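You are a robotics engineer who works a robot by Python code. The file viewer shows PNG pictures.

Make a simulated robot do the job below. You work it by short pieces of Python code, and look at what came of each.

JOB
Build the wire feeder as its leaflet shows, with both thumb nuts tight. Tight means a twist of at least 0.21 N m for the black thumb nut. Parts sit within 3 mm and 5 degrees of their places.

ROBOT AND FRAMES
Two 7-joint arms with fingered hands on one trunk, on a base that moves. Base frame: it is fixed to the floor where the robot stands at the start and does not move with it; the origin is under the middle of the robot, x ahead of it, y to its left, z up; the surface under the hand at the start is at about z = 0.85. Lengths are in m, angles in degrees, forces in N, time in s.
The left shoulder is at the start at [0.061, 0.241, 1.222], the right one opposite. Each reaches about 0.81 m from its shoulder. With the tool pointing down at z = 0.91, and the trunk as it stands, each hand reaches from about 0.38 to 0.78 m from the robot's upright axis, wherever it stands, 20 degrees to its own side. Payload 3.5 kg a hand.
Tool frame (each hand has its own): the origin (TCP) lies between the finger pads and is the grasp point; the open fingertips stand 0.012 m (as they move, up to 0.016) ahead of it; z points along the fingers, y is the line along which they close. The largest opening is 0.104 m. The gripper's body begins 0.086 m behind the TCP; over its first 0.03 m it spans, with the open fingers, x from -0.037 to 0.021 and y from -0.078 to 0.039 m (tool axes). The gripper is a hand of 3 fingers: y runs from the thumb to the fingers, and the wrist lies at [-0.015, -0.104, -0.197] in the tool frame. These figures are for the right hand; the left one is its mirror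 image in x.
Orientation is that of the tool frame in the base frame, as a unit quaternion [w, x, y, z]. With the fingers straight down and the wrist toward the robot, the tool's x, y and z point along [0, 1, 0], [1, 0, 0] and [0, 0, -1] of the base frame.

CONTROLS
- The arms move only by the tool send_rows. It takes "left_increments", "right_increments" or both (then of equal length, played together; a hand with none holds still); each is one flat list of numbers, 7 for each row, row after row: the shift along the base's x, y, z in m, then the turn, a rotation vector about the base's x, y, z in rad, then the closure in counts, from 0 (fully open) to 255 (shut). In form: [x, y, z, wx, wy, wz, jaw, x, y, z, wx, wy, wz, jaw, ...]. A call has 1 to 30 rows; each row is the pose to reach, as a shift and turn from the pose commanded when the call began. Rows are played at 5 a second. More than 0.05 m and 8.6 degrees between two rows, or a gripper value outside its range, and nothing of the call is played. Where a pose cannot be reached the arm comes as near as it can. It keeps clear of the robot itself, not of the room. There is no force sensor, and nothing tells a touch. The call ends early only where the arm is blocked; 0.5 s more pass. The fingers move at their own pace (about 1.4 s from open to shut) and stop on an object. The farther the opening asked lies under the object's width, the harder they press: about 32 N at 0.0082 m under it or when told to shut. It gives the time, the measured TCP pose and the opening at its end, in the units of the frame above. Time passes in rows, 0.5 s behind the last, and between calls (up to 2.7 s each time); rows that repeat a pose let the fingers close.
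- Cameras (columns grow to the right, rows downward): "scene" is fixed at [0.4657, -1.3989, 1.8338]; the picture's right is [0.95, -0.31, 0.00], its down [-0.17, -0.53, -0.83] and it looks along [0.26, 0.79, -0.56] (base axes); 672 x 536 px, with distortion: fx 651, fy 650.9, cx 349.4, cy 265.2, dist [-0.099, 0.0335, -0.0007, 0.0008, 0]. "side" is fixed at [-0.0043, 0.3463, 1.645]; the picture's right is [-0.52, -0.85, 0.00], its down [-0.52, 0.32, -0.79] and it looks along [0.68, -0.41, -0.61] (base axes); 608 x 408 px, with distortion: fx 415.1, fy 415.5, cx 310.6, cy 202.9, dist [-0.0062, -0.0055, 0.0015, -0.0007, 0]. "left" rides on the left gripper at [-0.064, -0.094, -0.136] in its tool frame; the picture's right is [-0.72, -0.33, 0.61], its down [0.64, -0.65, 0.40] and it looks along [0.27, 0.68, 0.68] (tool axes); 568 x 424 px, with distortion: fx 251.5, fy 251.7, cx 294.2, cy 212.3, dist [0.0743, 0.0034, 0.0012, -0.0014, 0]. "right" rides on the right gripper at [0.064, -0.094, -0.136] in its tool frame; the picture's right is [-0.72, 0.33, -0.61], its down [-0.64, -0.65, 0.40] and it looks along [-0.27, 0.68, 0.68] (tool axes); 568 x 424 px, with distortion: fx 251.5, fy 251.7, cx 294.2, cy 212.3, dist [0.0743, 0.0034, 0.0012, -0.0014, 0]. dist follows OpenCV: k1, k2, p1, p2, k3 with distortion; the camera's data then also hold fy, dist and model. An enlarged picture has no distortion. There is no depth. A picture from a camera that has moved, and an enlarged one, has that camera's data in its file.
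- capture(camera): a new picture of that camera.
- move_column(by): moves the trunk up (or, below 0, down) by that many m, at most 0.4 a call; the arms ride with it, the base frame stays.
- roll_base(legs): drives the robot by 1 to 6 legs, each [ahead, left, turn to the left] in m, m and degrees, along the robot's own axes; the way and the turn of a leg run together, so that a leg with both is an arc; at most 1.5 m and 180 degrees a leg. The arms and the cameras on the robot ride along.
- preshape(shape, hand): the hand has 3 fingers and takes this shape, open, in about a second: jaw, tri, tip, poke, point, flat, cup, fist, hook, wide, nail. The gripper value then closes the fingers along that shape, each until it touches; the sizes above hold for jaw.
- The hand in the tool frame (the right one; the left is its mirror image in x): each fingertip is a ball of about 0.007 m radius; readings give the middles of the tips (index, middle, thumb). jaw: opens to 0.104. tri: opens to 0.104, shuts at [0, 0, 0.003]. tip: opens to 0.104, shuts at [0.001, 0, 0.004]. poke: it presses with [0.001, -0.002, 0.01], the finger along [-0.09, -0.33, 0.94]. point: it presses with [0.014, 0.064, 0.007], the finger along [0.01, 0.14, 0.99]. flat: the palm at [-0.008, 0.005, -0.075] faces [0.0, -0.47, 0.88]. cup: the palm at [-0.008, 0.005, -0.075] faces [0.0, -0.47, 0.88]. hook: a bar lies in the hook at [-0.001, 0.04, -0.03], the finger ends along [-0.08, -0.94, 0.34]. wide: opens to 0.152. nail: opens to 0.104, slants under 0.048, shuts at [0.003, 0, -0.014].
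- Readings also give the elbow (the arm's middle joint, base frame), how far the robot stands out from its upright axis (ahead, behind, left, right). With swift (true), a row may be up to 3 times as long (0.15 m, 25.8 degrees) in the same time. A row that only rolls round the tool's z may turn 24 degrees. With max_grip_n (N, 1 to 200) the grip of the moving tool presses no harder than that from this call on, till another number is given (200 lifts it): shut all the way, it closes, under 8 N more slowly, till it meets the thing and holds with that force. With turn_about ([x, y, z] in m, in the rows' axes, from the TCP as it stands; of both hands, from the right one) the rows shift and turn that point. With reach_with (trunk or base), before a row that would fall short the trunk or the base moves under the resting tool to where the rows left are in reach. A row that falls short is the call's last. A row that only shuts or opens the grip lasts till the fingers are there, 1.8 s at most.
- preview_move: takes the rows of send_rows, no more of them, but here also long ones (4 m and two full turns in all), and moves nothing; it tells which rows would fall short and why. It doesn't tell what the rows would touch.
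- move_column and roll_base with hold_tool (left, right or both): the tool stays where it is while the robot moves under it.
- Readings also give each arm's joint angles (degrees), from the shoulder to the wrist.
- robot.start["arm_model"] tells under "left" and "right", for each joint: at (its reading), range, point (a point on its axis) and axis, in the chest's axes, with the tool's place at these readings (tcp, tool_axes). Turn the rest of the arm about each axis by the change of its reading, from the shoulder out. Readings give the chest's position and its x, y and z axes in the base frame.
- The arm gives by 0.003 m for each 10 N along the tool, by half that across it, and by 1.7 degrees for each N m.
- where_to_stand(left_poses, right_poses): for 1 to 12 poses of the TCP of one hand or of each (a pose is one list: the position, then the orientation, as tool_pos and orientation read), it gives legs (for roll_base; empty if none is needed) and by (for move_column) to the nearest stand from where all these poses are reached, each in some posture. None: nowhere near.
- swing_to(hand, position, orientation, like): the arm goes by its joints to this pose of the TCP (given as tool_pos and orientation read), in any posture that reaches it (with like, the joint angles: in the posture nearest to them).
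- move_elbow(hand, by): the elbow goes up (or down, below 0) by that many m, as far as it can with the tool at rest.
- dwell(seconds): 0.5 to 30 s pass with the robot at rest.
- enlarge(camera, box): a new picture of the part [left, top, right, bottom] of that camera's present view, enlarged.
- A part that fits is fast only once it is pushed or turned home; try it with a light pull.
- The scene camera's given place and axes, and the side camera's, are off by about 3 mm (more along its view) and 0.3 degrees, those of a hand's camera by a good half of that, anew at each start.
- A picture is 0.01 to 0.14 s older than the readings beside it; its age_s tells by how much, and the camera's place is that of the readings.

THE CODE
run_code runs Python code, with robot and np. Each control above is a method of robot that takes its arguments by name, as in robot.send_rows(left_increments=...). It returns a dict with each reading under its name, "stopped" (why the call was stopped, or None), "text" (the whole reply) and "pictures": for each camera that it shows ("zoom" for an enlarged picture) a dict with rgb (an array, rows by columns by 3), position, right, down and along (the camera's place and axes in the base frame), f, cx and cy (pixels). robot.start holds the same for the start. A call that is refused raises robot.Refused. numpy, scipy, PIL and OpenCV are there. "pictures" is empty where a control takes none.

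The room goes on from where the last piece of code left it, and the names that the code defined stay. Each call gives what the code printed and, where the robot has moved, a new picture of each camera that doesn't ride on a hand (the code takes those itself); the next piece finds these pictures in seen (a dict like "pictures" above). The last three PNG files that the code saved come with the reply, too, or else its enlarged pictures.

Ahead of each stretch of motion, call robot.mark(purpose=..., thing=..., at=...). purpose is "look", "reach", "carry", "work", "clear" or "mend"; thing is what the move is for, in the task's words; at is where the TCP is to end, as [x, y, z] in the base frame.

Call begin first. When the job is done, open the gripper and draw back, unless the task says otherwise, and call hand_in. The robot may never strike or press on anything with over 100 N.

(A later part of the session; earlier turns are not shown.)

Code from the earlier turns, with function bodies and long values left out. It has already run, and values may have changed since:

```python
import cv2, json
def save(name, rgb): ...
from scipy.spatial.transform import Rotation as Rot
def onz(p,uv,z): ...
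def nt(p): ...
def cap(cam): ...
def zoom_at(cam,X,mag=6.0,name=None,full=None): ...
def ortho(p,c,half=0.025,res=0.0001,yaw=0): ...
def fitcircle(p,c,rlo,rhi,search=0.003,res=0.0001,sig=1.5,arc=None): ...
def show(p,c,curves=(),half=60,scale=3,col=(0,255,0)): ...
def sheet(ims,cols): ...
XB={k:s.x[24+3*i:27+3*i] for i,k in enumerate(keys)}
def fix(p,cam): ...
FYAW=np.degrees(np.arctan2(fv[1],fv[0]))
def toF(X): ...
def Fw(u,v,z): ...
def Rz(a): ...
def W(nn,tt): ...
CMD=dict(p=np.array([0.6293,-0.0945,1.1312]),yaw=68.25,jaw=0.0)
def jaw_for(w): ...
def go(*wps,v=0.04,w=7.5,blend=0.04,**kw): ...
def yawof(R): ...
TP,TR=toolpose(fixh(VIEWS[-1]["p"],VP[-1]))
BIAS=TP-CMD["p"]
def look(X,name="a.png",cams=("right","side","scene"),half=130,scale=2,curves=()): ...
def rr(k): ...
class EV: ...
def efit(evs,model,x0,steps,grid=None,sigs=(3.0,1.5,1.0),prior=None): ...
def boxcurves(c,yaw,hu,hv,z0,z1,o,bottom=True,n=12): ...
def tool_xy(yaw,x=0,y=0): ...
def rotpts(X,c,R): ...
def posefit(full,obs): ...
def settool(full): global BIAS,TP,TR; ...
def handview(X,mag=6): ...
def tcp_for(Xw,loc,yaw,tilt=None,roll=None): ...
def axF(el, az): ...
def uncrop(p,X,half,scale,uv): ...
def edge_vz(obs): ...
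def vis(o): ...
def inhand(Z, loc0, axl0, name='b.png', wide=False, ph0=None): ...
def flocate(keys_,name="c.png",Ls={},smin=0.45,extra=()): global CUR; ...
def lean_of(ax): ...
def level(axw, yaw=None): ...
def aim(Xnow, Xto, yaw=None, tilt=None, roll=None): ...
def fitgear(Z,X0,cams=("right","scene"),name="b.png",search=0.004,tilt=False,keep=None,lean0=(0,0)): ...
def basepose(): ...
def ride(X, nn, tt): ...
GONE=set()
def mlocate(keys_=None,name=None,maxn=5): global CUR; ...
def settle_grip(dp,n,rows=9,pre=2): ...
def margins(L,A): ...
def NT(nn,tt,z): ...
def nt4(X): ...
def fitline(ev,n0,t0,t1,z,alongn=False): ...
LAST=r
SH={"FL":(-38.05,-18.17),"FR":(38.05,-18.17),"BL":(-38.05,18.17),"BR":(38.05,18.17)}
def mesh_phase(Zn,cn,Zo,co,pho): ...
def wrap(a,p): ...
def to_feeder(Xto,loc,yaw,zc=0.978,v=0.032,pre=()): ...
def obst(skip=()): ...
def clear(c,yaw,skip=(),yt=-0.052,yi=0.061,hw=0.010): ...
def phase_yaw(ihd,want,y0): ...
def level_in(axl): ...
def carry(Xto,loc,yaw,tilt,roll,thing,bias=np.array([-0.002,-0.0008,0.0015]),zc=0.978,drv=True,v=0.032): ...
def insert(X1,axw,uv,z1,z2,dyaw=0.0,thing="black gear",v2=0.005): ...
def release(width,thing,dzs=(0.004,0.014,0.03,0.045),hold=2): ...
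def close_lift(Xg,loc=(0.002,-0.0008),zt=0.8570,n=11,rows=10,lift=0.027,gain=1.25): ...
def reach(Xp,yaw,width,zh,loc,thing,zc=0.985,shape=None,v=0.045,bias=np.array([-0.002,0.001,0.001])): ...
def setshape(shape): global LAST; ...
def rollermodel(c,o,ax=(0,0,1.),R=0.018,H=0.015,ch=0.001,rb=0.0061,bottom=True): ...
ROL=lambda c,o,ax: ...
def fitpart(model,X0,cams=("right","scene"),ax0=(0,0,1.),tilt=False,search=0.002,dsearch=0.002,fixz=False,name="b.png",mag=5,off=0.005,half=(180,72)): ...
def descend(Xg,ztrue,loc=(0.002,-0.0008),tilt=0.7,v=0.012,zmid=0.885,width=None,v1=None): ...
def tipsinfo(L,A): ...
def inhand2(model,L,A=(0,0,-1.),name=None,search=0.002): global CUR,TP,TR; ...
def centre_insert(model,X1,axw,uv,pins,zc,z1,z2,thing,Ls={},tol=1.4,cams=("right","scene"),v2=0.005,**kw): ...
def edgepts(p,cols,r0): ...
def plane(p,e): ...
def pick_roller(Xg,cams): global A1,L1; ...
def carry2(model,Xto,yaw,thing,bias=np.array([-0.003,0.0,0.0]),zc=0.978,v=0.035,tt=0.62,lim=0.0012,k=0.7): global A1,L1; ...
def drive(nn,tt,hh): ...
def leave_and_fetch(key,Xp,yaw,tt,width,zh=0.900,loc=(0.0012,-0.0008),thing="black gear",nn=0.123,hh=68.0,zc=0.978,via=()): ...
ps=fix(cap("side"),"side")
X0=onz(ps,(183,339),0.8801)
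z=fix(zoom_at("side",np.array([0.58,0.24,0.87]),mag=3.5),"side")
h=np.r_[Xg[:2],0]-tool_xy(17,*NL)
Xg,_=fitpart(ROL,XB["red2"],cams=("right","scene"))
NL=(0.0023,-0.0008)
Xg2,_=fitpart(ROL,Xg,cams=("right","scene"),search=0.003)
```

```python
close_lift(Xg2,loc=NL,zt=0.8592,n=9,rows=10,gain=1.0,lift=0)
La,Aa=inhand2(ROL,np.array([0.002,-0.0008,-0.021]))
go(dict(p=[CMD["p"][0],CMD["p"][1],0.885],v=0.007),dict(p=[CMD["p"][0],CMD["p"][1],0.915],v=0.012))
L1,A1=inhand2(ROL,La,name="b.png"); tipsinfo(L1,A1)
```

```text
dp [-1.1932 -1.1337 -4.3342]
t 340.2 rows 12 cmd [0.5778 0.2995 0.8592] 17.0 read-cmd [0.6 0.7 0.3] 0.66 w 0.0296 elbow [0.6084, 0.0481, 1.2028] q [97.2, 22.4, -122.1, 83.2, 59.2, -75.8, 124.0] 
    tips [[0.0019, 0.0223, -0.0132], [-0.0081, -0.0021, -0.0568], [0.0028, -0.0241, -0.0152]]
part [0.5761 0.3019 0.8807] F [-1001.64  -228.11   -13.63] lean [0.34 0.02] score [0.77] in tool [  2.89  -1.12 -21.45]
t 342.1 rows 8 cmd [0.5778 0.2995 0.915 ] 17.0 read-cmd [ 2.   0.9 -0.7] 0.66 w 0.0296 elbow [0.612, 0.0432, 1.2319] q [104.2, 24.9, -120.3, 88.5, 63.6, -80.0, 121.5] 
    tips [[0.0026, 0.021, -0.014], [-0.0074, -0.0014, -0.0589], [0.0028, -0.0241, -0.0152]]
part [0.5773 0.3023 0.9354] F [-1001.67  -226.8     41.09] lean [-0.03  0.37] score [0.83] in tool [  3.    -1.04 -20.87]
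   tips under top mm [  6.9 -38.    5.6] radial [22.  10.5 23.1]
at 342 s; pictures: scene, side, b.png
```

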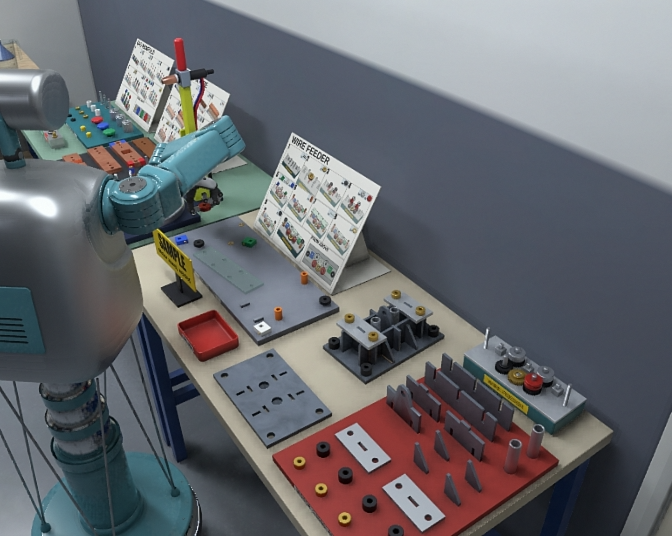

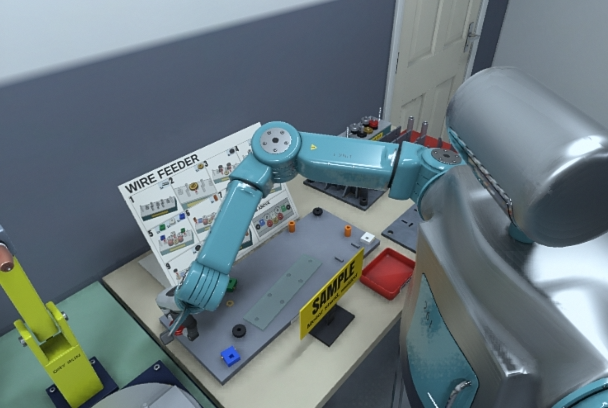

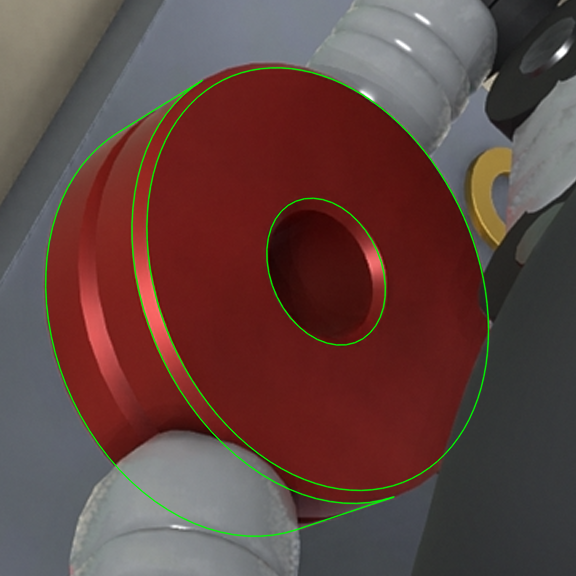

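```python
GONE.add("red2")
def carry3(model,Xto,yaw,thing,bias=np.array([-0.0003,0.0,-0.0005]),zc=0.978,v=0.032,tt=0.62,lim=0.002,k=0.7,pre=None,inh=None):
    global L1,A1
    h=tcp_for(Xto,L1,yaw,0,0)-bias
    robot.mark(purpose="carry",thing=thing,at=[float(x) for x in h])
    L0=L1.copy(); w0=LAST["right_width"]
    if pre is not None: go(dict(p=CMD["p"]+pre,v=0.018))
    drive(0.123,tt,68.3)
    if abs(LAST["right_width"]-w0)>0.003: raise RuntimeError("lost")
    L1,A1=inhand2(model,L1,A1)
    if np.linalg.norm(L1-L0)>lim: raise RuntimeError("creeps")
    tl,rl=level_in(A1)*k; h=tcp_for(Xto,L1,yaw,tl,rl)-bias; p0=CMD["p"]; d=(h-p0)[:2]/np.linalg.norm((h-p0)[:2])
    go(dict(p=[p0[0]+0.04*d[0],p0[1]+0.04*d[1],zc],yaw=CMD["yaw"]+0.1*(yaw-CMD["yaw"]),v=0.022),dict(p=[h[0],h[1],zc],yaw=yaw,tilt=tl,roll=rl,v=v),dict(p=h,v=0.015),blend=0.03)
carry3(ROL,Fw(*SH["FL"],58.5),FYAW-73,"red roller",pre=np.r_[W(0,0.055),0])
LS={"shFL_top":0.008,"shBL_top":0.008,"shBR_top":0.008,"shFR_top":0.008}
flocate(["studL_top","shBL_top","shBR_top"],Ls=LS)
X1,axw=fitpart(ROL,TP+TR@L1,tilt=True)
```

```text
t 343.6 rows 5 cmd [0.594  0.2469 0.915 ] 17.0 read-cmd [ 1.4 -1.3 -0.1] 0.66 w 0.0296 elbow [0.6495, 0.0049, 1.2446] q [106.2, 33.9, -122.8, 102.3, 59.4, -81.5, 126.6] 
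    tips [[0.0026, 0.021, -0.014], [-0.0074, -0.0014, -0.0589], [0.0028, -0.0241, -0.0152]]
t 346.5 base [ 0.3054 -0.5489 68.4   ] [0.131 0.614] stopped None None cmd [ 0.7321 -0.142   0.915 ] read-cmd [-1.6 -4.9 -0.2] 0.38 w 0.0296 elbow [0.7883, -0.3878, 1.2422]
part [ 0.729  -0.1444  0.9353] F [-529.92 -225.2    40.95] lean [-0.16  0.42] score [0.79] in tool [  2.97  -0.84 -20.7 ]
t 351.4 rows 23 cmd [ 1.0802 -0.5471  0.9326] -54.4 read-cmd [ 1.8  1.8 -1.8] 0.18 w 0.0293 elbow [0.8387, -0.6796, 1.2047] q [112.9, 92.7, -122.8, 81.4, 57.4, -89.2, 116.6] 
    tips [[0.0026, 0.021, -0.014], [-0.0074, -0.0014, -0.0589], [0.0028, -0.0241, -0.0152]]
[('studL_top', [-0.1, -0.1], 0.77), ('shBL_top', [0.1, -0.2], 0.58), ('shBR_top', [0.2, -0.0], 0.52)] res [0.07 0.09 0.1 ]
tool [ 1.0806 -0.5467  0.9309] bias [ 0.37  0.39 -1.69] turn off [-0.53 -0.16  0.21]
part [ 1.0826 -0.5437  0.952 ] F [-38.78 -17.11  57.67] lean [0.07 0.05] score [0.66, 0.58] in tool [  3.37  -1.1  -21.07]
at 351 s; pictures: scene, side, c.png, b.png
```

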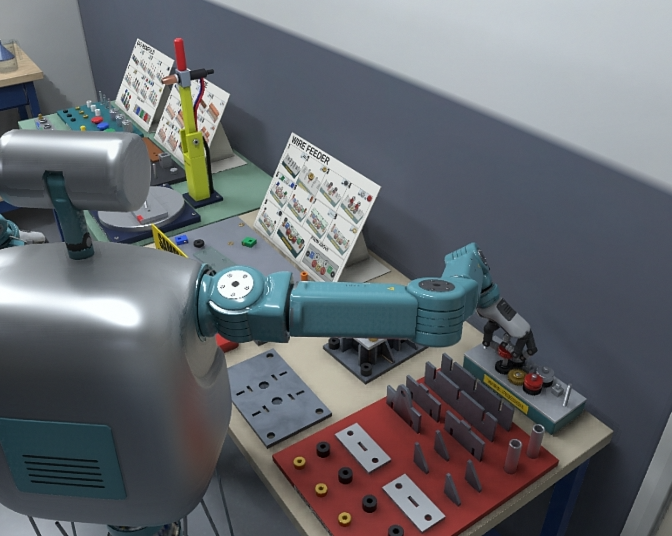

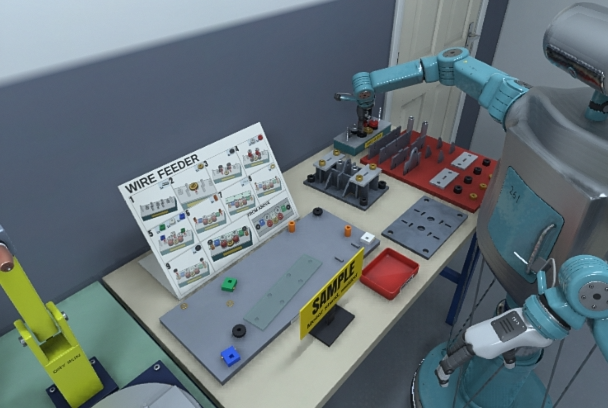

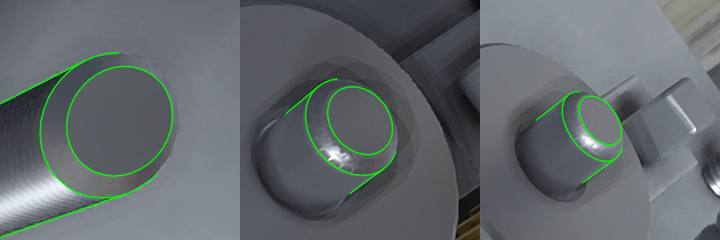

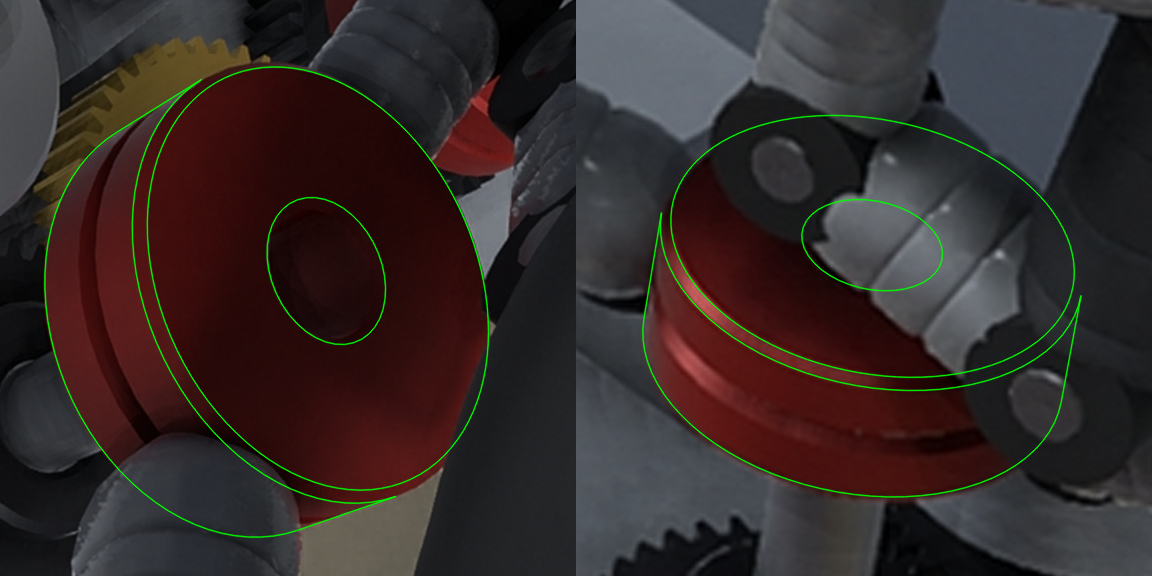

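```python
X1,axw=centre_insert(ROL,X1,axw,(-38.05,-18.25),["studL_top"],55.3,54.3,38.5,"red roller",Ls=LS)
```

```text
t 353.3 rows 7 cmd [ 1.0794 -0.5481  0.9134] -54.4 read-cmd [-0.1  1.2  0.6] 0.18 w 0.0292 elbow [0.8356, -0.6761, 1.2061] q [110.6, 91.8, -124.5, 80.7, 58.5, -85.9, 118.7] 
    tips [[0.0026, 0.021, -0.014], [-0.0074, -0.0014, -0.0589], [0.0028, -0.0241, -0.0152]]
at 353 s; pictures: scene, side, a.png
```

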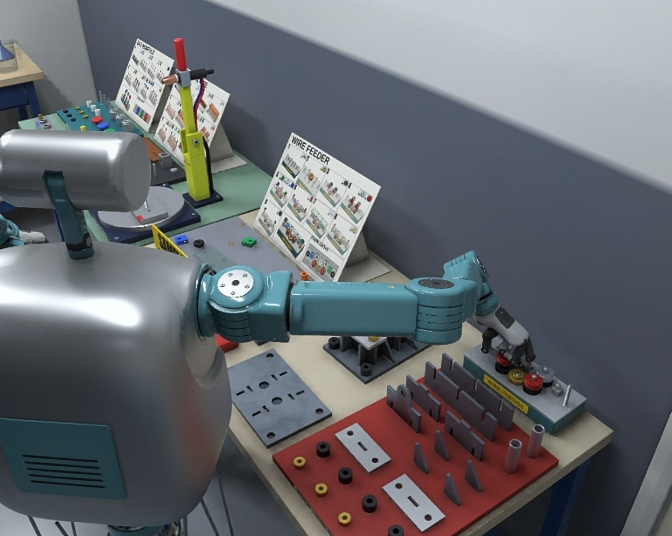

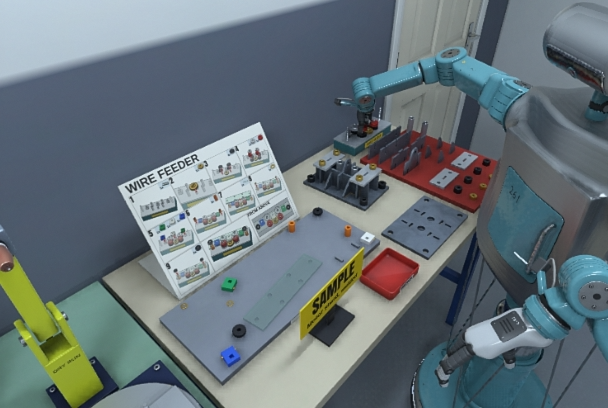

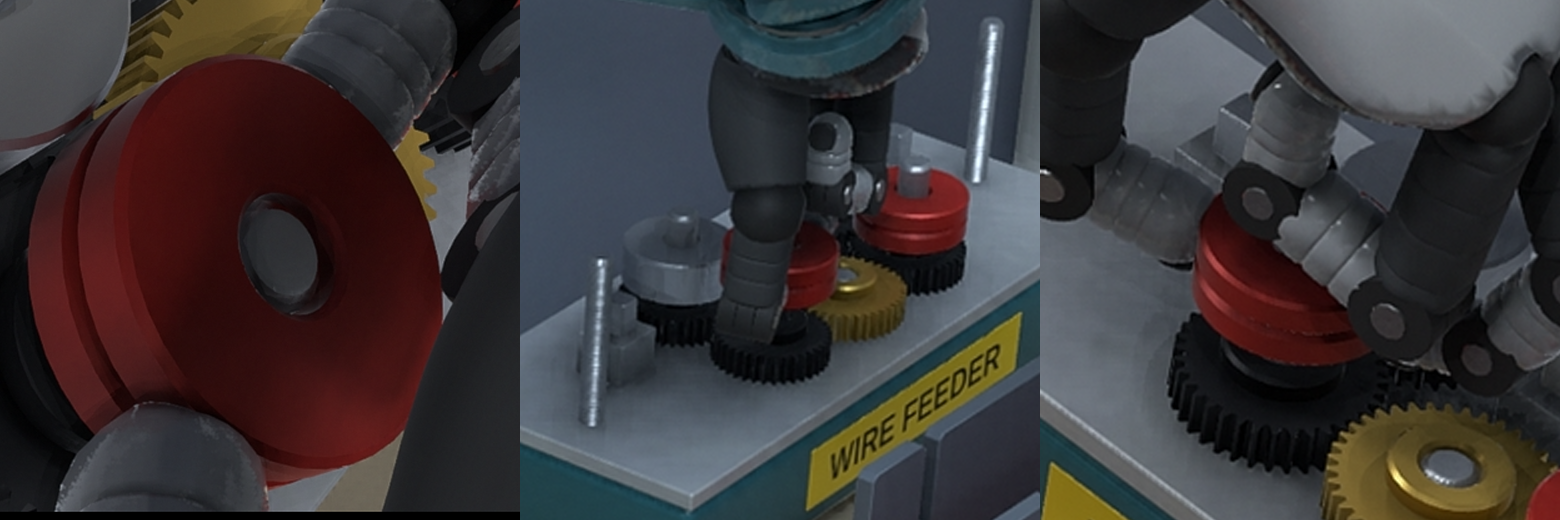

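```python
release(0.042,"red roller")
flocate(["studL_top","shBL_top"],Ls=LS,name=None)
X,_=fitpart(ROL,Fw(*SH["FL"],29),tilt=True,search=0.0008)
GP={"white":(0.628,-0.228),"green":(0.6755,0.158),"blue":(0.492,0.235)}
ims=[]
for c in ("side","scene"):
    for k,p in GP.items():
        X=np.r_[p,0.874]; z=fix(zoom_at(c,X),c); ims.append(show(z,X,(),90 if c=="side" else 75,2.5 if c=="side" else 3))
save("a.png",sheet(ims,3))
ims=[]
for u in (-77,0,77):
    X=Fw(u,13.5,18); z=fix(zoom_at("scene",X),"scene"); ims.append(show(z,X,boxcurves(Fw(u,13.5,0),FYAW,0.004,0.004,0.014,0.026,z["position"]),60,4))
save("c.png",sheet(ims,3))
```

```text
t 355.9 rows 6 cmd [ 1.0794 -0.5481  0.9584] -54.4 read-cmd [-1.2 -0.4 -0.6] 0.18 w 0.0414 elbow [0.8329, -0.6879, 1.2062] q [113.7, 95.1, -117.2, 84.0, 55.2, -94.6, 113.7] 
    tips [[0.0008, 0.0277, -0.0129], [-0.0083, -0.0038, -0.0473], [0.001, -0.0289, -0.0156]]
[('studL_top', [0.1, 0.6], 0.75), ('shBL_top', [0.2, 0.4], 0.53)] res [0.07 0.05]
tool [ 1.0778 -0.5495  0.9584] bias [-1.54 -1.41 -0.04] turn off [-0.51 -0.2   0.19]
part [ 1.0816 -0.5444  0.9232] F [-38.43 -18.29  28.88] lean [-0.21  0.03] score [0.85, 0.92] in tool [ 6.05 -2.19 35.19]
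at 356 s; pictures: scene, side, b.png, a.png, c.png
```

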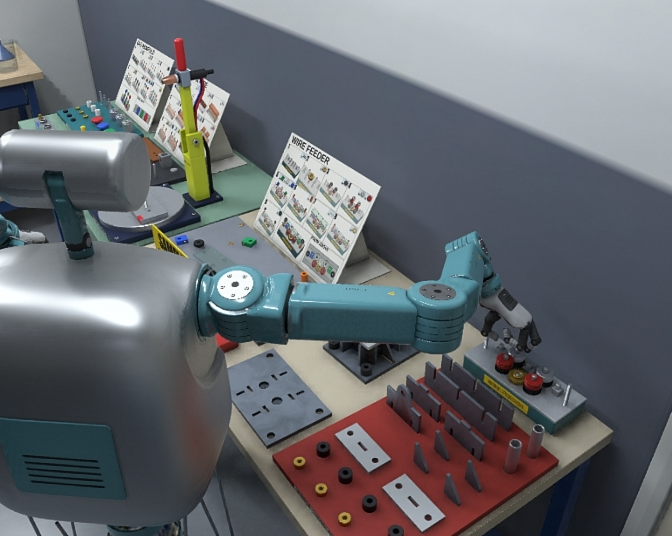

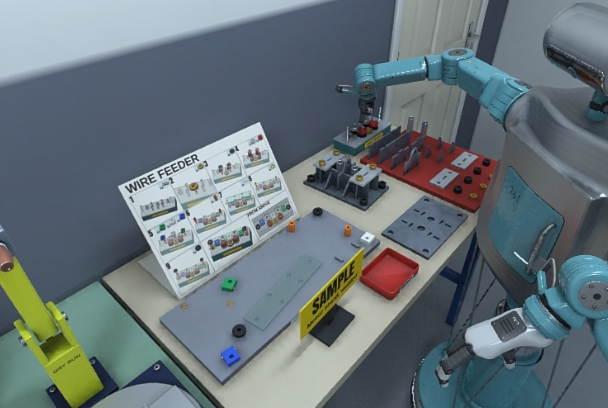

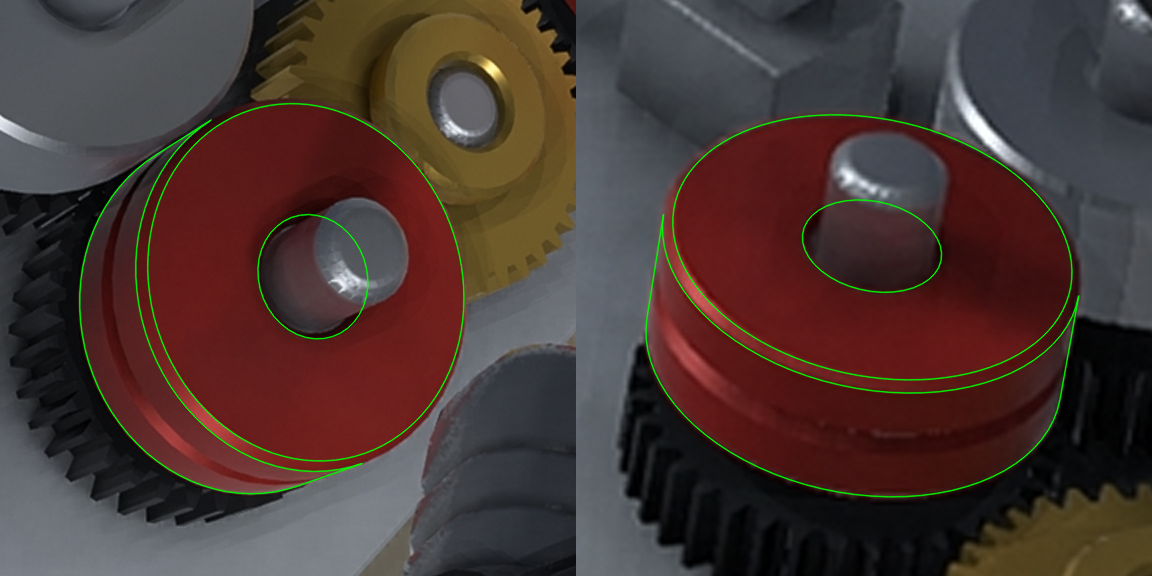

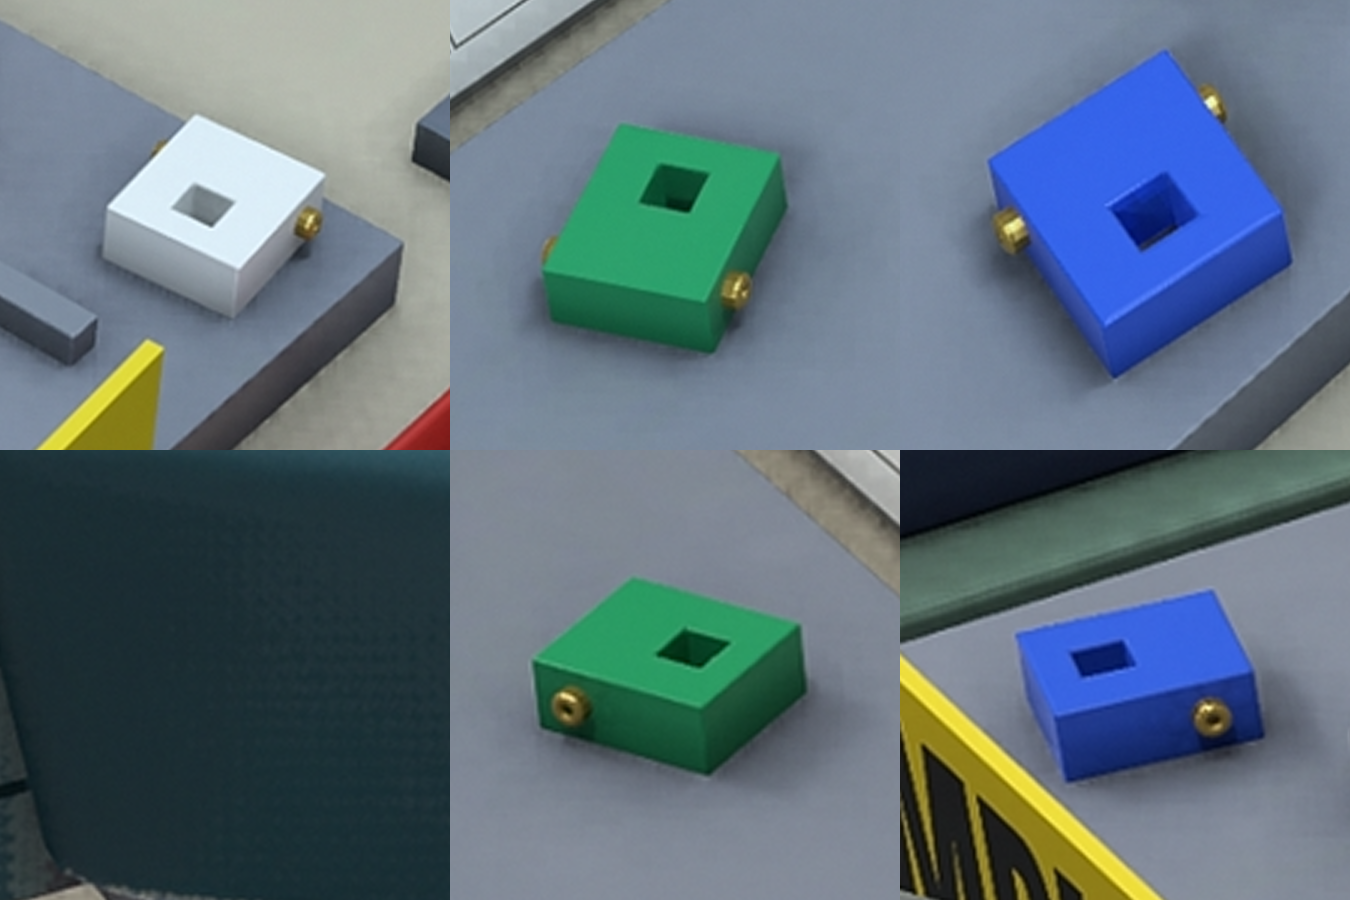

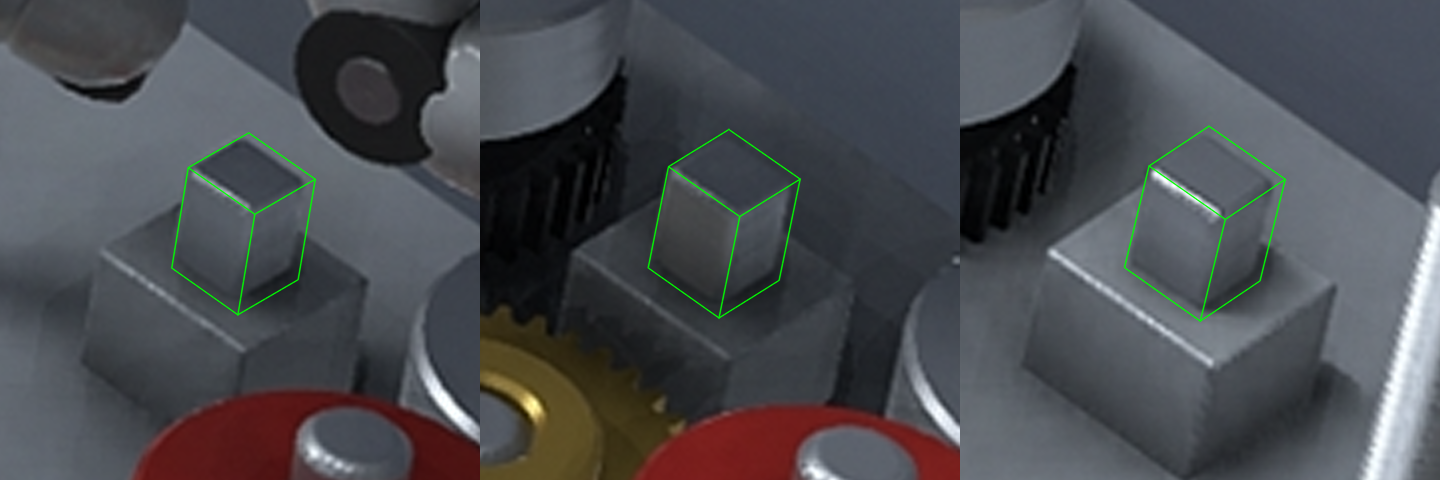

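```python
GD=dict(hu=0.0135,lf=0.0205,lb=0.0105,H=0.014,hh=0.00425)
def guidemodel(c,o,yaw,ax=(0,0,1.),hu=None,lf=None,lb=None,H=None,hh=None,n=16):
    hu=hu or GD["hu"]; lf=lf or GD["lf"]; lb=lb or GD["lb"]; H=H or GD["H"]; hh=hh or GD["hh"]
    ax=np.array(ax,float)/np.linalg.norm(ax); rv=np.cross([0,0,1.],ax); Rm=Rot.from_rotvec(rv/max(np.linalg.norm(rv),1e-9)*np.arccos(ax[2])).as_matrix()
    c=np.array(c,float); ol=Rm.T@(o-c)+c; ev=Rz(yaw)@[1,0,0]
    out=boxcurves(c+ev*(lb-lf)/2,yaw,hu,(lb+lf)/2,-H,0,ol,n=n)+boxcurves(c,yaw,hh,hh,-H,0,ol,n=8)[:4]
    return [rotpts(x,c,Rm) for x in out]
G={}
ims=[]
for k,y0,cams in (("green",-43,("side","scene")),("blue",187,("side","scene"))):
    X0=np.r_[GP[k],0.8797]+0.005*(Rz(y0)@[1,0,0])
    zs=[fix(zoom_at(c,X0),c) for c in cams]; es=[EV(z) for z in zs]
    g=np.arange(-0.003,0.0031,0.001)
    x,s_=efit(es,lambda x,o:guidemodel([x[0],x[1],0.8797],o,x[2]),[X0[0],X0[1],y0],[0.0005,0.0005,1],grid=[g,g,[-4,-2,0,2,4]],sigs=(3,2))
    md=lambda x,o:guidemodel([x[0],x[1],x[3]],o,x[2],hu=x[4],lf=x[5],lb=x[6],H=x[7],hh=x[8])
    x=np.r_[x,0.8797,0.0135,0.0205,0.0105,0.014,0.00425]
    for _ in range(2): x,s_=efit(es,md,x,[0.0004,0.0004,0.6]+[0.0005]*6,sigs=(2,1.5,1.0))
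    print(k,x[:2],x[2],(x[3:]*1000).round(2),s_); G[k]=x
    ims+=[show(z,X0-[0,0,0.005],md(x,e.o),90 if c=="side" else 75,2.5 if c=="side" else 3) for z,e,c in zip(zs,es,cams)]
save("a.png",sheet(ims,2))
```

```text
green [0.6783 0.1565] -44.5489282849287 [879.21  13.88  20.82  10.92  12.52   4.29] 2.228408774930487
blue [0.4887 0.2318] 187.04663616671277 [879.19  13.93  21.02  10.89  12.5    4.3 ] 2.146118218008911
at 356 s; pictures: a.png
```

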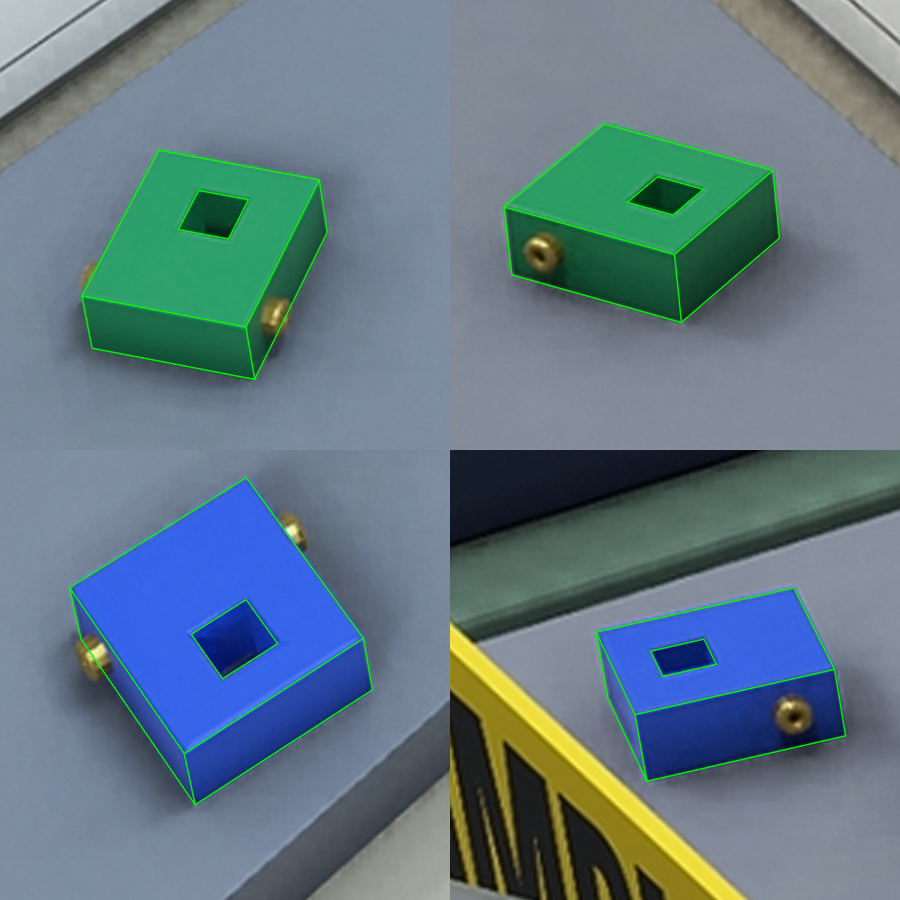

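```python
GD.update(hu=0.01395,lf=0.02095,lb=0.01095,H=0.0126,hh=0.0043)
X0=np.r_[GP["white"],0.8792]+0.005*(Rz(111)@[1,0,0]); z=fix(zoom_at("side",X0),"side"); e=EV(z); g=np.arange(-0.005,0.0051,0.001)
md=lambda x,o:guidemodel([x[0],x[1],0.8792],o,x[2])
x,s_=efit([e],md,[X0[0],X0[1],111],[0.0005,0.0005,1],grid=[g,g,[-6,-3,0,3,6]],sigs=(3,2,1)); print(x,s_)
GU={"white":(np.r_[x[:2],0.8792],x[2]),"green":(np.r_[G["green"][:2],0.8792],G["green"][2]),"blue":(np.r_[G["blue"][:2],0.8792],G["blue"][2])}
def foot(c,yaw,z,yt=-0.054,yi=0.063,x0=-0.009,x1=0.009):
    return [np.array([np.r_[c[:2],z]+tool_xy(yaw,a,b) for a,b in((x0,yt),(x1,yt),(x1,yi),(x0,yi),(x0,yt))])]
ims=[]
for k in GU:
    X,y=GU[k]; c=X-0.005*(Rz(y)@[1,0,0]); z=fix(zoom_at("side",c,mag=4.5),"side")
    ims.append(show(z,c-[0,0,0.012],guidemodel(X,z["position"],y)+foot(c,y,0.8665),170,1.5))
save("a.png",sheet(ims,3))
ims=[]; PG={}
for u in (-77,0,77):
    X=Fw(u,13.5,18); zs=[fix(zoom_at("scene",X),"scene")]
    if u<=0: zs.append(handview(X,5))
    es=[EV(z) for z in zs]
    md=lambda x,o: boxcurves(Fw(x[0],x[1],0),FYAW,0.004,0.004,x[2]/1000,x[3]/1000-0.0005,o)[4:]+boxcurves(Fw(x[0],x[1],0),FYAW,0.0035,0.0035,x[2]/1000,x[3]/1000,o)[:4]+boxcurves(Fw(x[0],x[1],0),FYAW,x[4]/1000,x[5]/1000,0.004,x[2]/1000,o,bottom=False)
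    x,s_=efit(es[:1],md,[u,13.5,15,26,9,8],[0.2]*6,sigs=(1.5,1.0),prior=lambda x:0.02*(x[0]-u)**2+0.005*(x[1]-13.5)**2); print(x.round(2),s_)
    ims+=[show(z,X,md(x,e.o),*((60,4) if i==0 else (160,1.5))) for i,(z,e) in enumerate(zip(zs,es))]
save("c.png",sheet(ims,3))
```

```text
[  0.6304  -0.224  112.4926] 1.0784713616724013
[-77.26  13.38  15.5   26.03   8.95   7.78] 0.6228351759760885
[-0.14 13.44 15.39 25.88  8.87  8.03] 0.5623729043587626
[76.99 12.94 15.36 26.48  8.92  7.51] 0.6559288634721553
at 356 s; pictures: a.png, c.png
```

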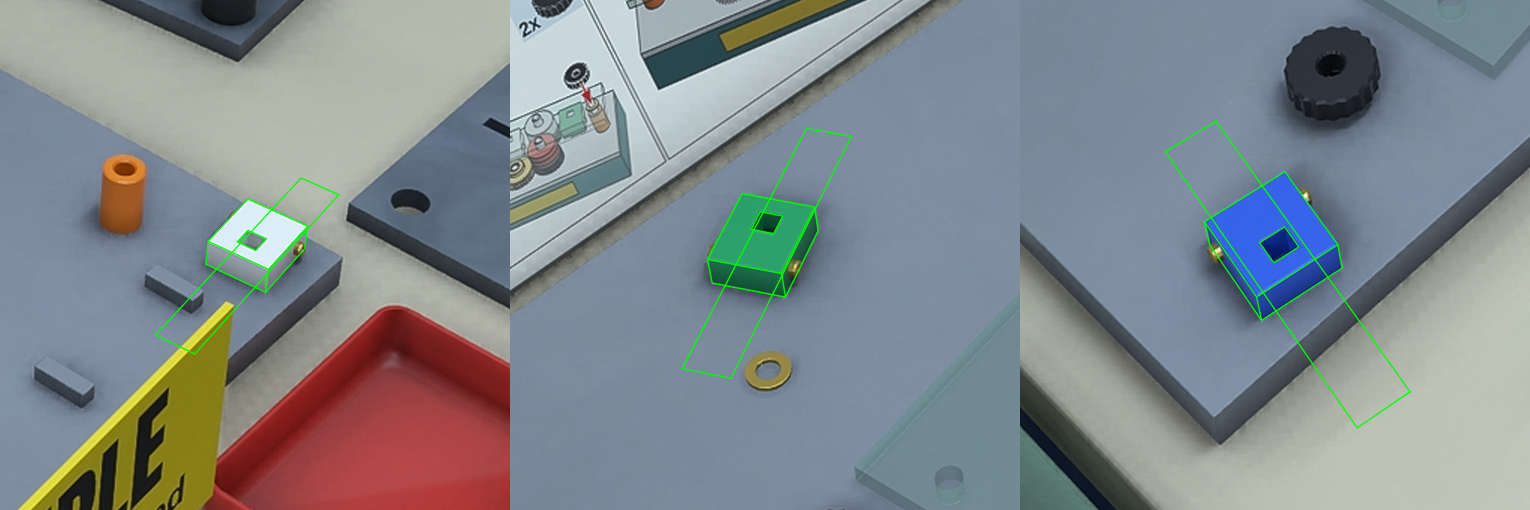

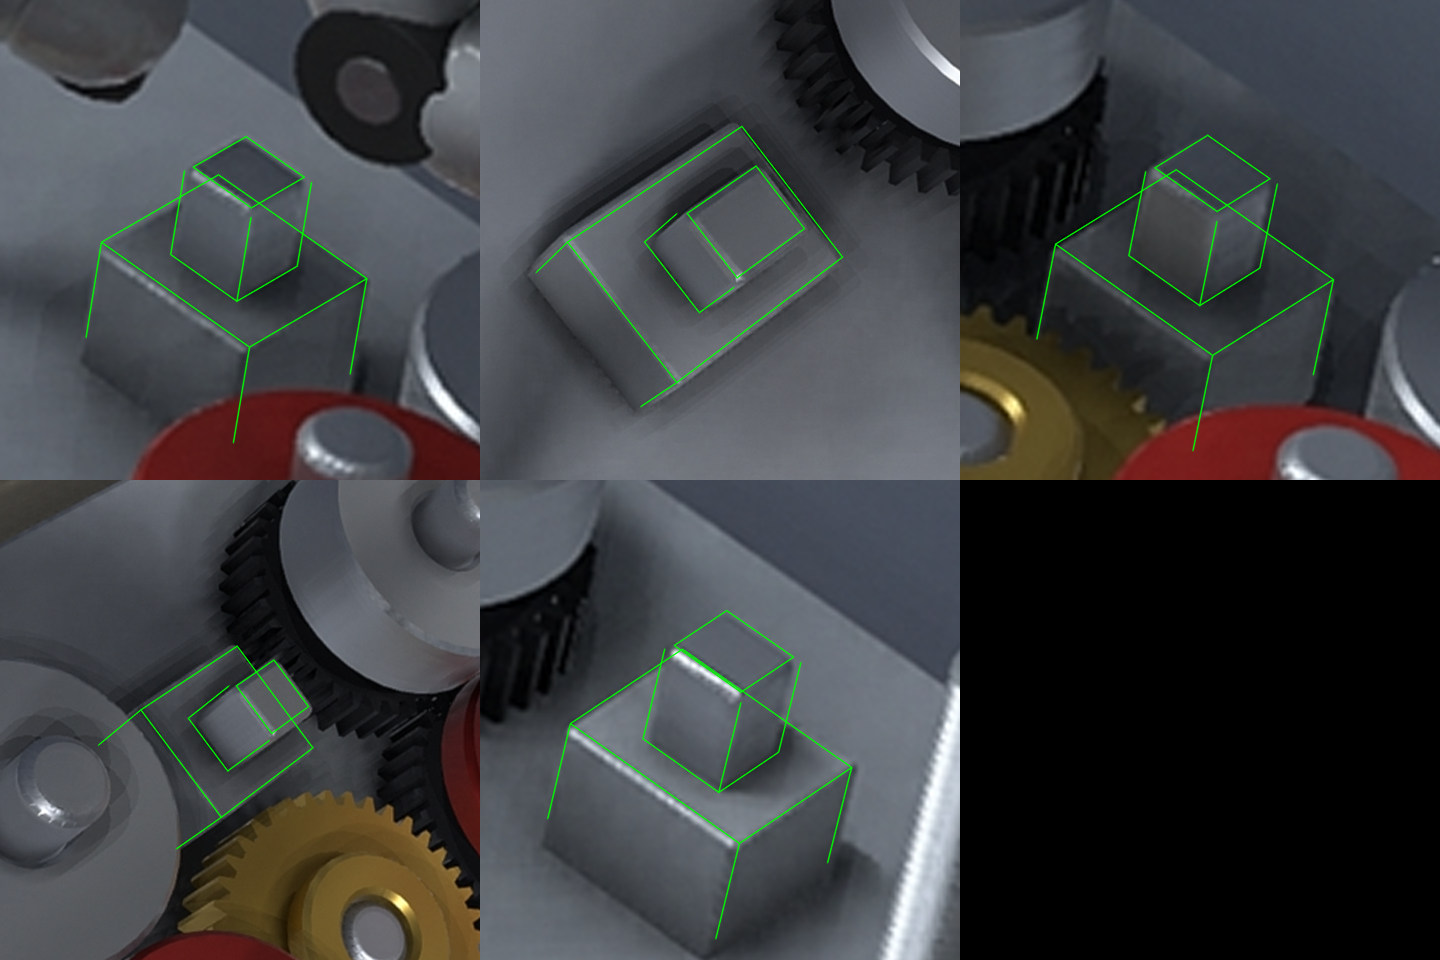

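```python
GL=(-0.0025,0.004)
CMD["p"]=TP.copy()
X,y=GU["white"]
reach(X,y,0.05,0.925,GL,"white guide",zc=0.98,shape="jaw",bias=np.zeros(3))
mlocate()
def fitguide(X0,yaw0,cams=("right","scene"),ax0=(0,0,1.),tilt=False,search=0.002,dsearch=0.002,fixz=False,name="b.png",ys=(-2,0,2)):
    X0=np.array(X0,float); ax0=np.array(ax0,float); C0=X0-0.005*(Rz(yaw0)@[1,0,0])-[0,0,0.005]
    zs_=[handview(C0,4.5) if c=="right" else fix(zoom_at(c,C0),c) for c in cams]; evs=[EV(z) for z in zs_]
    v=(X0-evs[0].o)/np.linalg.norm(X0-evs[0].o); a=np.cross(v,[0,0,1.]); a/=np.linalg.norm(a); b=np.cross(v,a)
    if fixz: b=np.cross([0,0,1.],a); v=v*0
    def axis(y): w_=np.array([ax0[0]+y[4],ax0[1]+y[5],0]); w_[2]=np.sqrt(1-w_@w_); return w_
    full=lambda y: np.r_[y,np.zeros(6-len(y))]
    md=lambda y,o: guidemodel(X0+y[0]*a+y[1]*b+full(y)[3]*v,o,yaw0+y[2],axis(full(y)))
    g=np.arange(-search,search+1e-6,0.0005)
    y,s_=efit(evs[:1],md,[0,0,0],[0.0003,0.0003,0.7],grid=[g,g,ys],sigs=(3,1.5))
    if not fixz:
        ds=np.arange(-dsearch,dsearch+1e-6,0.0002); S=[sum(e.score(md(np.r_[y,d],e.o),1.2) for e in evs) for d in ds]
        y=np.r_[y,ds[int(np.argmax(S))]]
        if tilt: y=np.r_[y,0,0]
        y,s_=efit(evs,md,y,np.array([0.0002,0.0002,0.4,0.0004,0.015,0.015])[:len(y)],sigs=(2,1.3,1.0))
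    y=full(y); X=X0+y[0]*a+y[1]*b+y[3]*v; axw=axis(y); yw=yaw0+y[2]
    print("guide",X,"F",toF(X).round(2),"yaw",round(yw,2),"-FYAW",round(yw-FYAW,2),"-tool",round(wrap(yw-yawof(TR),360),2),"lean",np.degrees(axw[:2]).round(2),"score",[round(float(e.score(md(y,e.o),1.0)),2) for e in evs],"in tool",(TR.T@(X-TP)*1000).round(2))
    if name: save(name,sheet([show(z,C0,md(y,e.o),*((180,1.6) if cm=="right" else (80,3.6))) for z,e,cm in zip(zs_,evs,cams)],len(cams)))
    return X,yw,axw
Xg,yg,_=fitguide(X,y,cams=("right",),fixz=True,search=0.003)
save("a.png",cv2.resize(np.asarray(cap("right")["rgb"]),None,fx=1.6,fy=1.6))
```

```text
t 361.5 rows 26 cmd [ 0.6296 -0.2287  0.925 ] 112.5 read-cmd [1.  0.7 0.3] -0.01 w 0.0414 elbow [0.8496, -0.5253, 1.2125] q [100.4, 63.4, -114.8, 128.3, 55.7, -39.2, 35.0] 
    tips [[0.0008, 0.0277, -0.0129], [-0.0083, -0.0038, -0.0473], [0.001, -0.0289, -0.0156]]
362.4 jaw 0.0931 None [[0.0046, 0.0558, 0.0034], [-0.0103, 0.0522, 0.0043], [0.0004, -0.0582, 0.0012]]
[('nut2', [0.8, -3.2], 0.52)] res [0.02]
tool [ 0.6302 -0.229   0.9262] bias [ 0.65 -0.31  1.17] turn off [ 0.43 -0.23  0.53]
guide [ 0.6305 -0.2245  0.8792] F [-485.3  -344.07  -15.1 ] yaw 112.23 -FYAW 93.67 -tool -0.79 lean [0. 0.] score [1.04] in tool [-1.69  3.75 47.01]
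at 365 s; pictures: scene, side, b.png, a.png
```

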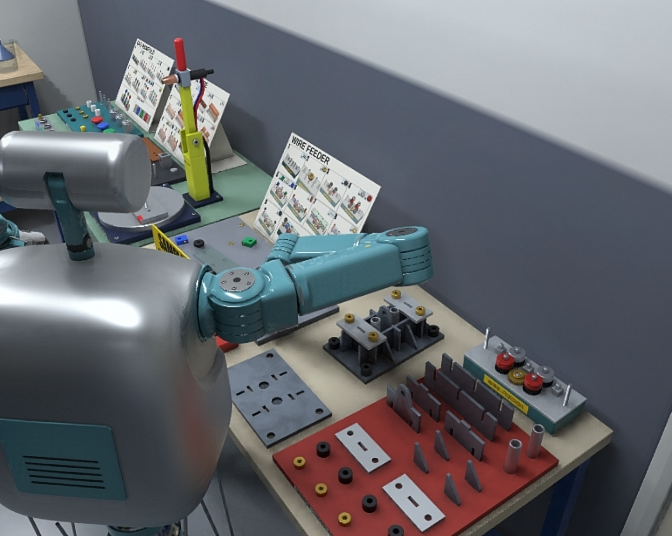

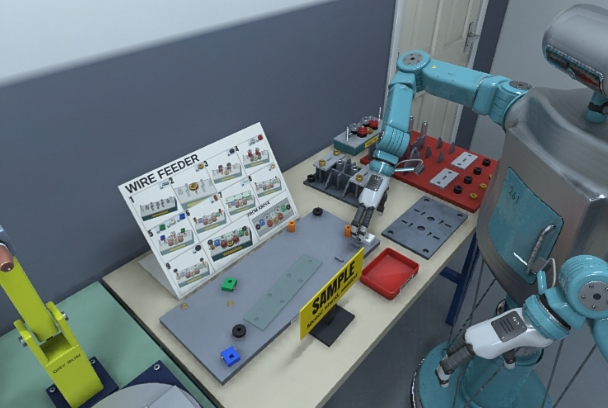

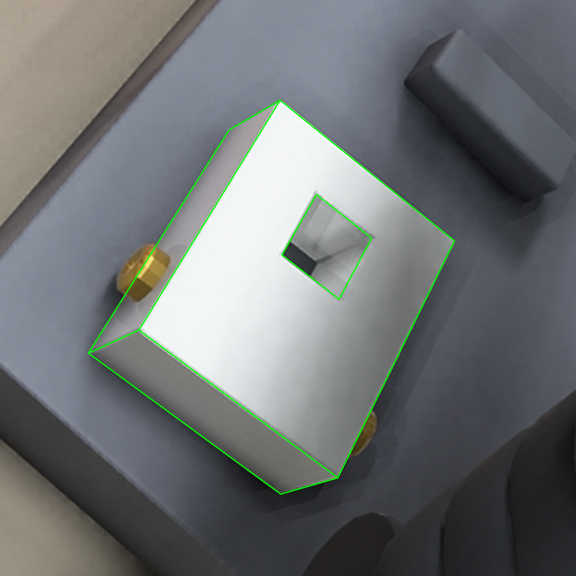

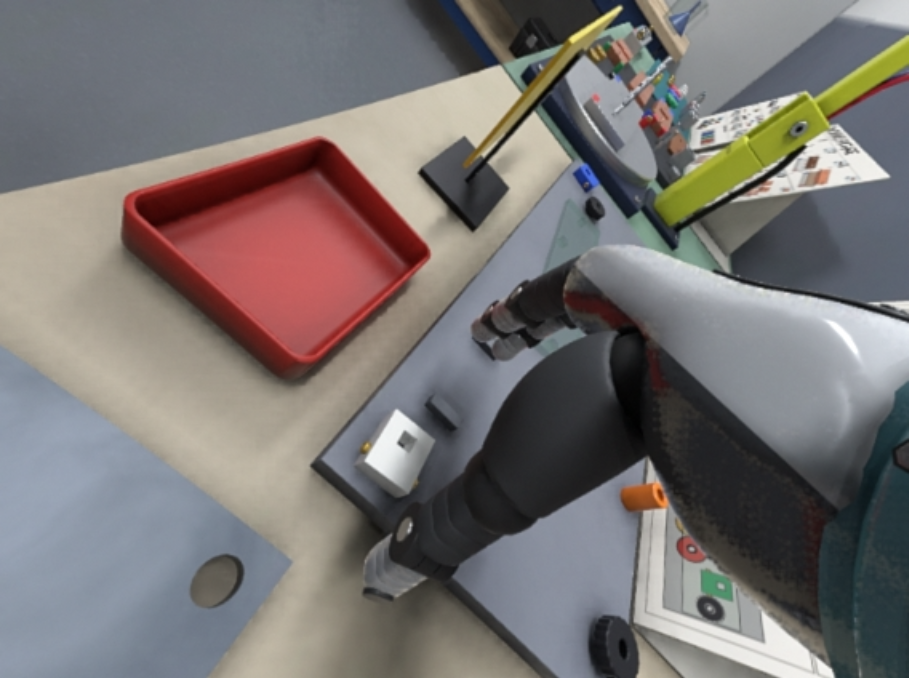

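```python
CUR=np.zeros(6); settool(cap("right"))
Xg,yg,_=fitguide(Xg,yg,cams=("right","side"),search=0.002)
c=Xg+0.015*(Rz(yg)@[1,0,0]); z=handview(c,3)
ims=[]
for zz in (0.8662,0.8722):
    im=ortho(z,np.r_[Xg[:2],zz],half=0.05,res=0.0002,yaw=yg)
    for mm in range(-40,50,10):
        cv2.line(im,(0,250-mm*5),(500,250-mm*5),(0,255,0),1); cv2.putText(im,str(mm),(2,248-mm*5),0,0.4,(0,255,0)); cv2.line(im,(250+mm*5,0),(250+mm*5,8),(0,255,0),1)
    ims.append(im)
save("a.png",sheet(ims,2))
```

```text
tool [ 0.6308 -0.2292  0.9257] bias [ 1.26 -0.51  0.66] turn off [ 0.38 -0.28  0.55]
guide [ 0.6311 -0.2246  0.8784] F [-485.03 -343.53  -15.86] yaw 112.28 -FYAW 93.71 -tool -0.77 lean [0. 0.] score [1.03, 0.8] in tool [-1.71  3.92 47.25]
at 369 s; pictures: b.png, a.png
```

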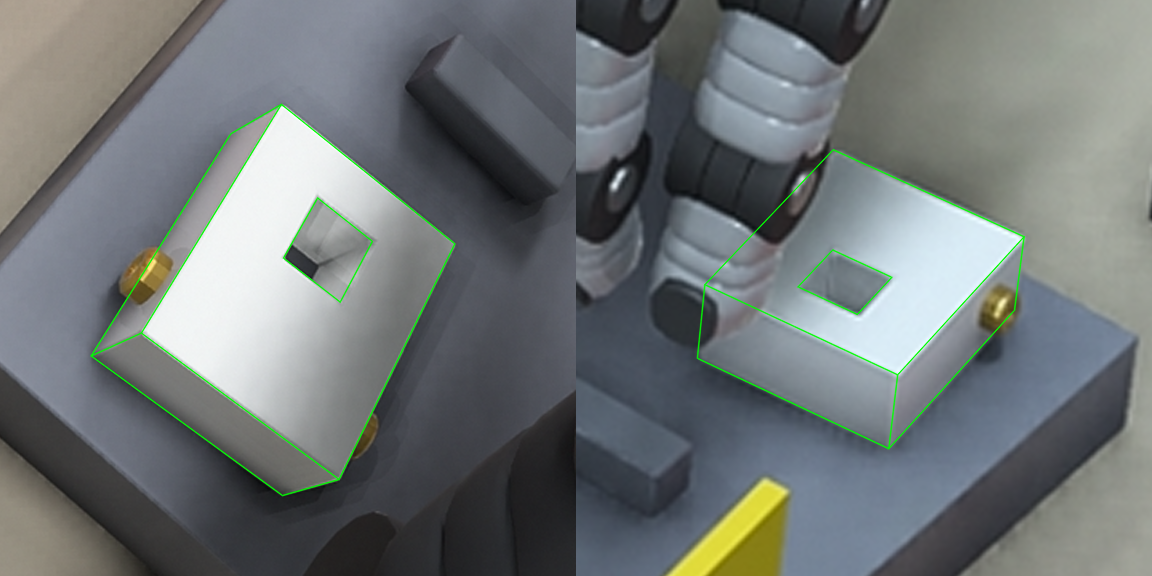

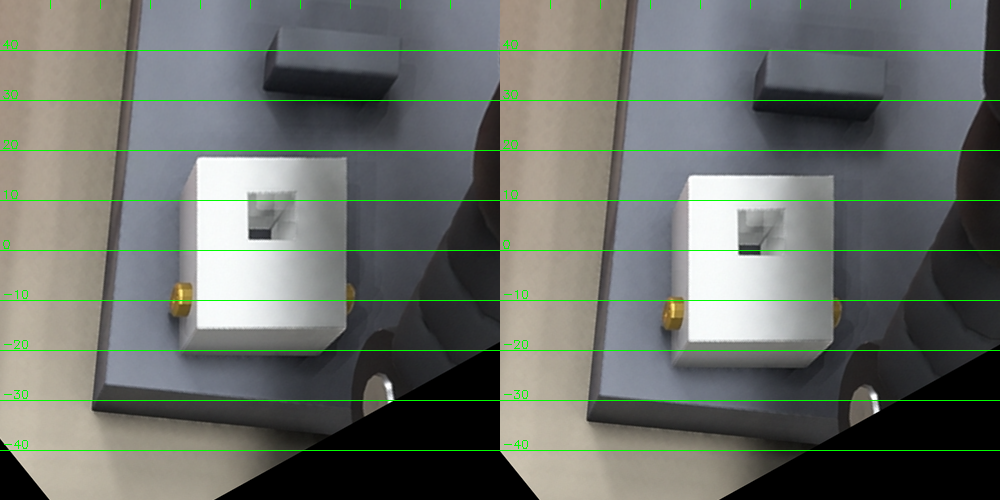

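```python
T=np.r_[Xg[:2],0]-tool_xy(yg,-0.0025,0.005); T[2]=0.881; c=T-BIAS
yc=yg-0.55
go(dict(p=[c[0],c[1],0.899],yaw=yc,jaw=jaw_for(0.039),v=0.006),dict(p=c,v=0.007),blend=0.003)
CUR=np.zeros(6); settool(cap("right"))
Xg2,yg2,_=fitguide(Xg,yg,cams=("right","side"),search=0.002)
```

```text
t 373.3 rows 9 cmd [ 0.6294 -0.2296  0.8803] 111.7 read-cmd [1.6 1.1 0.8] 0.29 w 0.0397 elbow [0.8475, -0.5191, 1.195] q [93.0, 61.4, -116.1, 124.7, 45.2, -35.4, 40.5] 
    tips [[0.0055, 0.0259, 0.0037], [-0.0106, 0.0274, 0.0046], [-0.0001, -0.0268, 0.003]]
tool [ 0.6314 -0.2297  0.8795] bias [ 1.94 -0.02 -0.85] turn off [ 0.37 -0.33  0.38]
guide [ 0.631  -0.2246  0.8787] F [-485.01 -343.6   -15.64] yaw 111.83 -FYAW 93.27 -tool -0.28 lean [0. 0.] score [0.8, 0.51] in tool [-1.59  4.78  0.85]
at 373 s; pictures: scene, side, b.png
```

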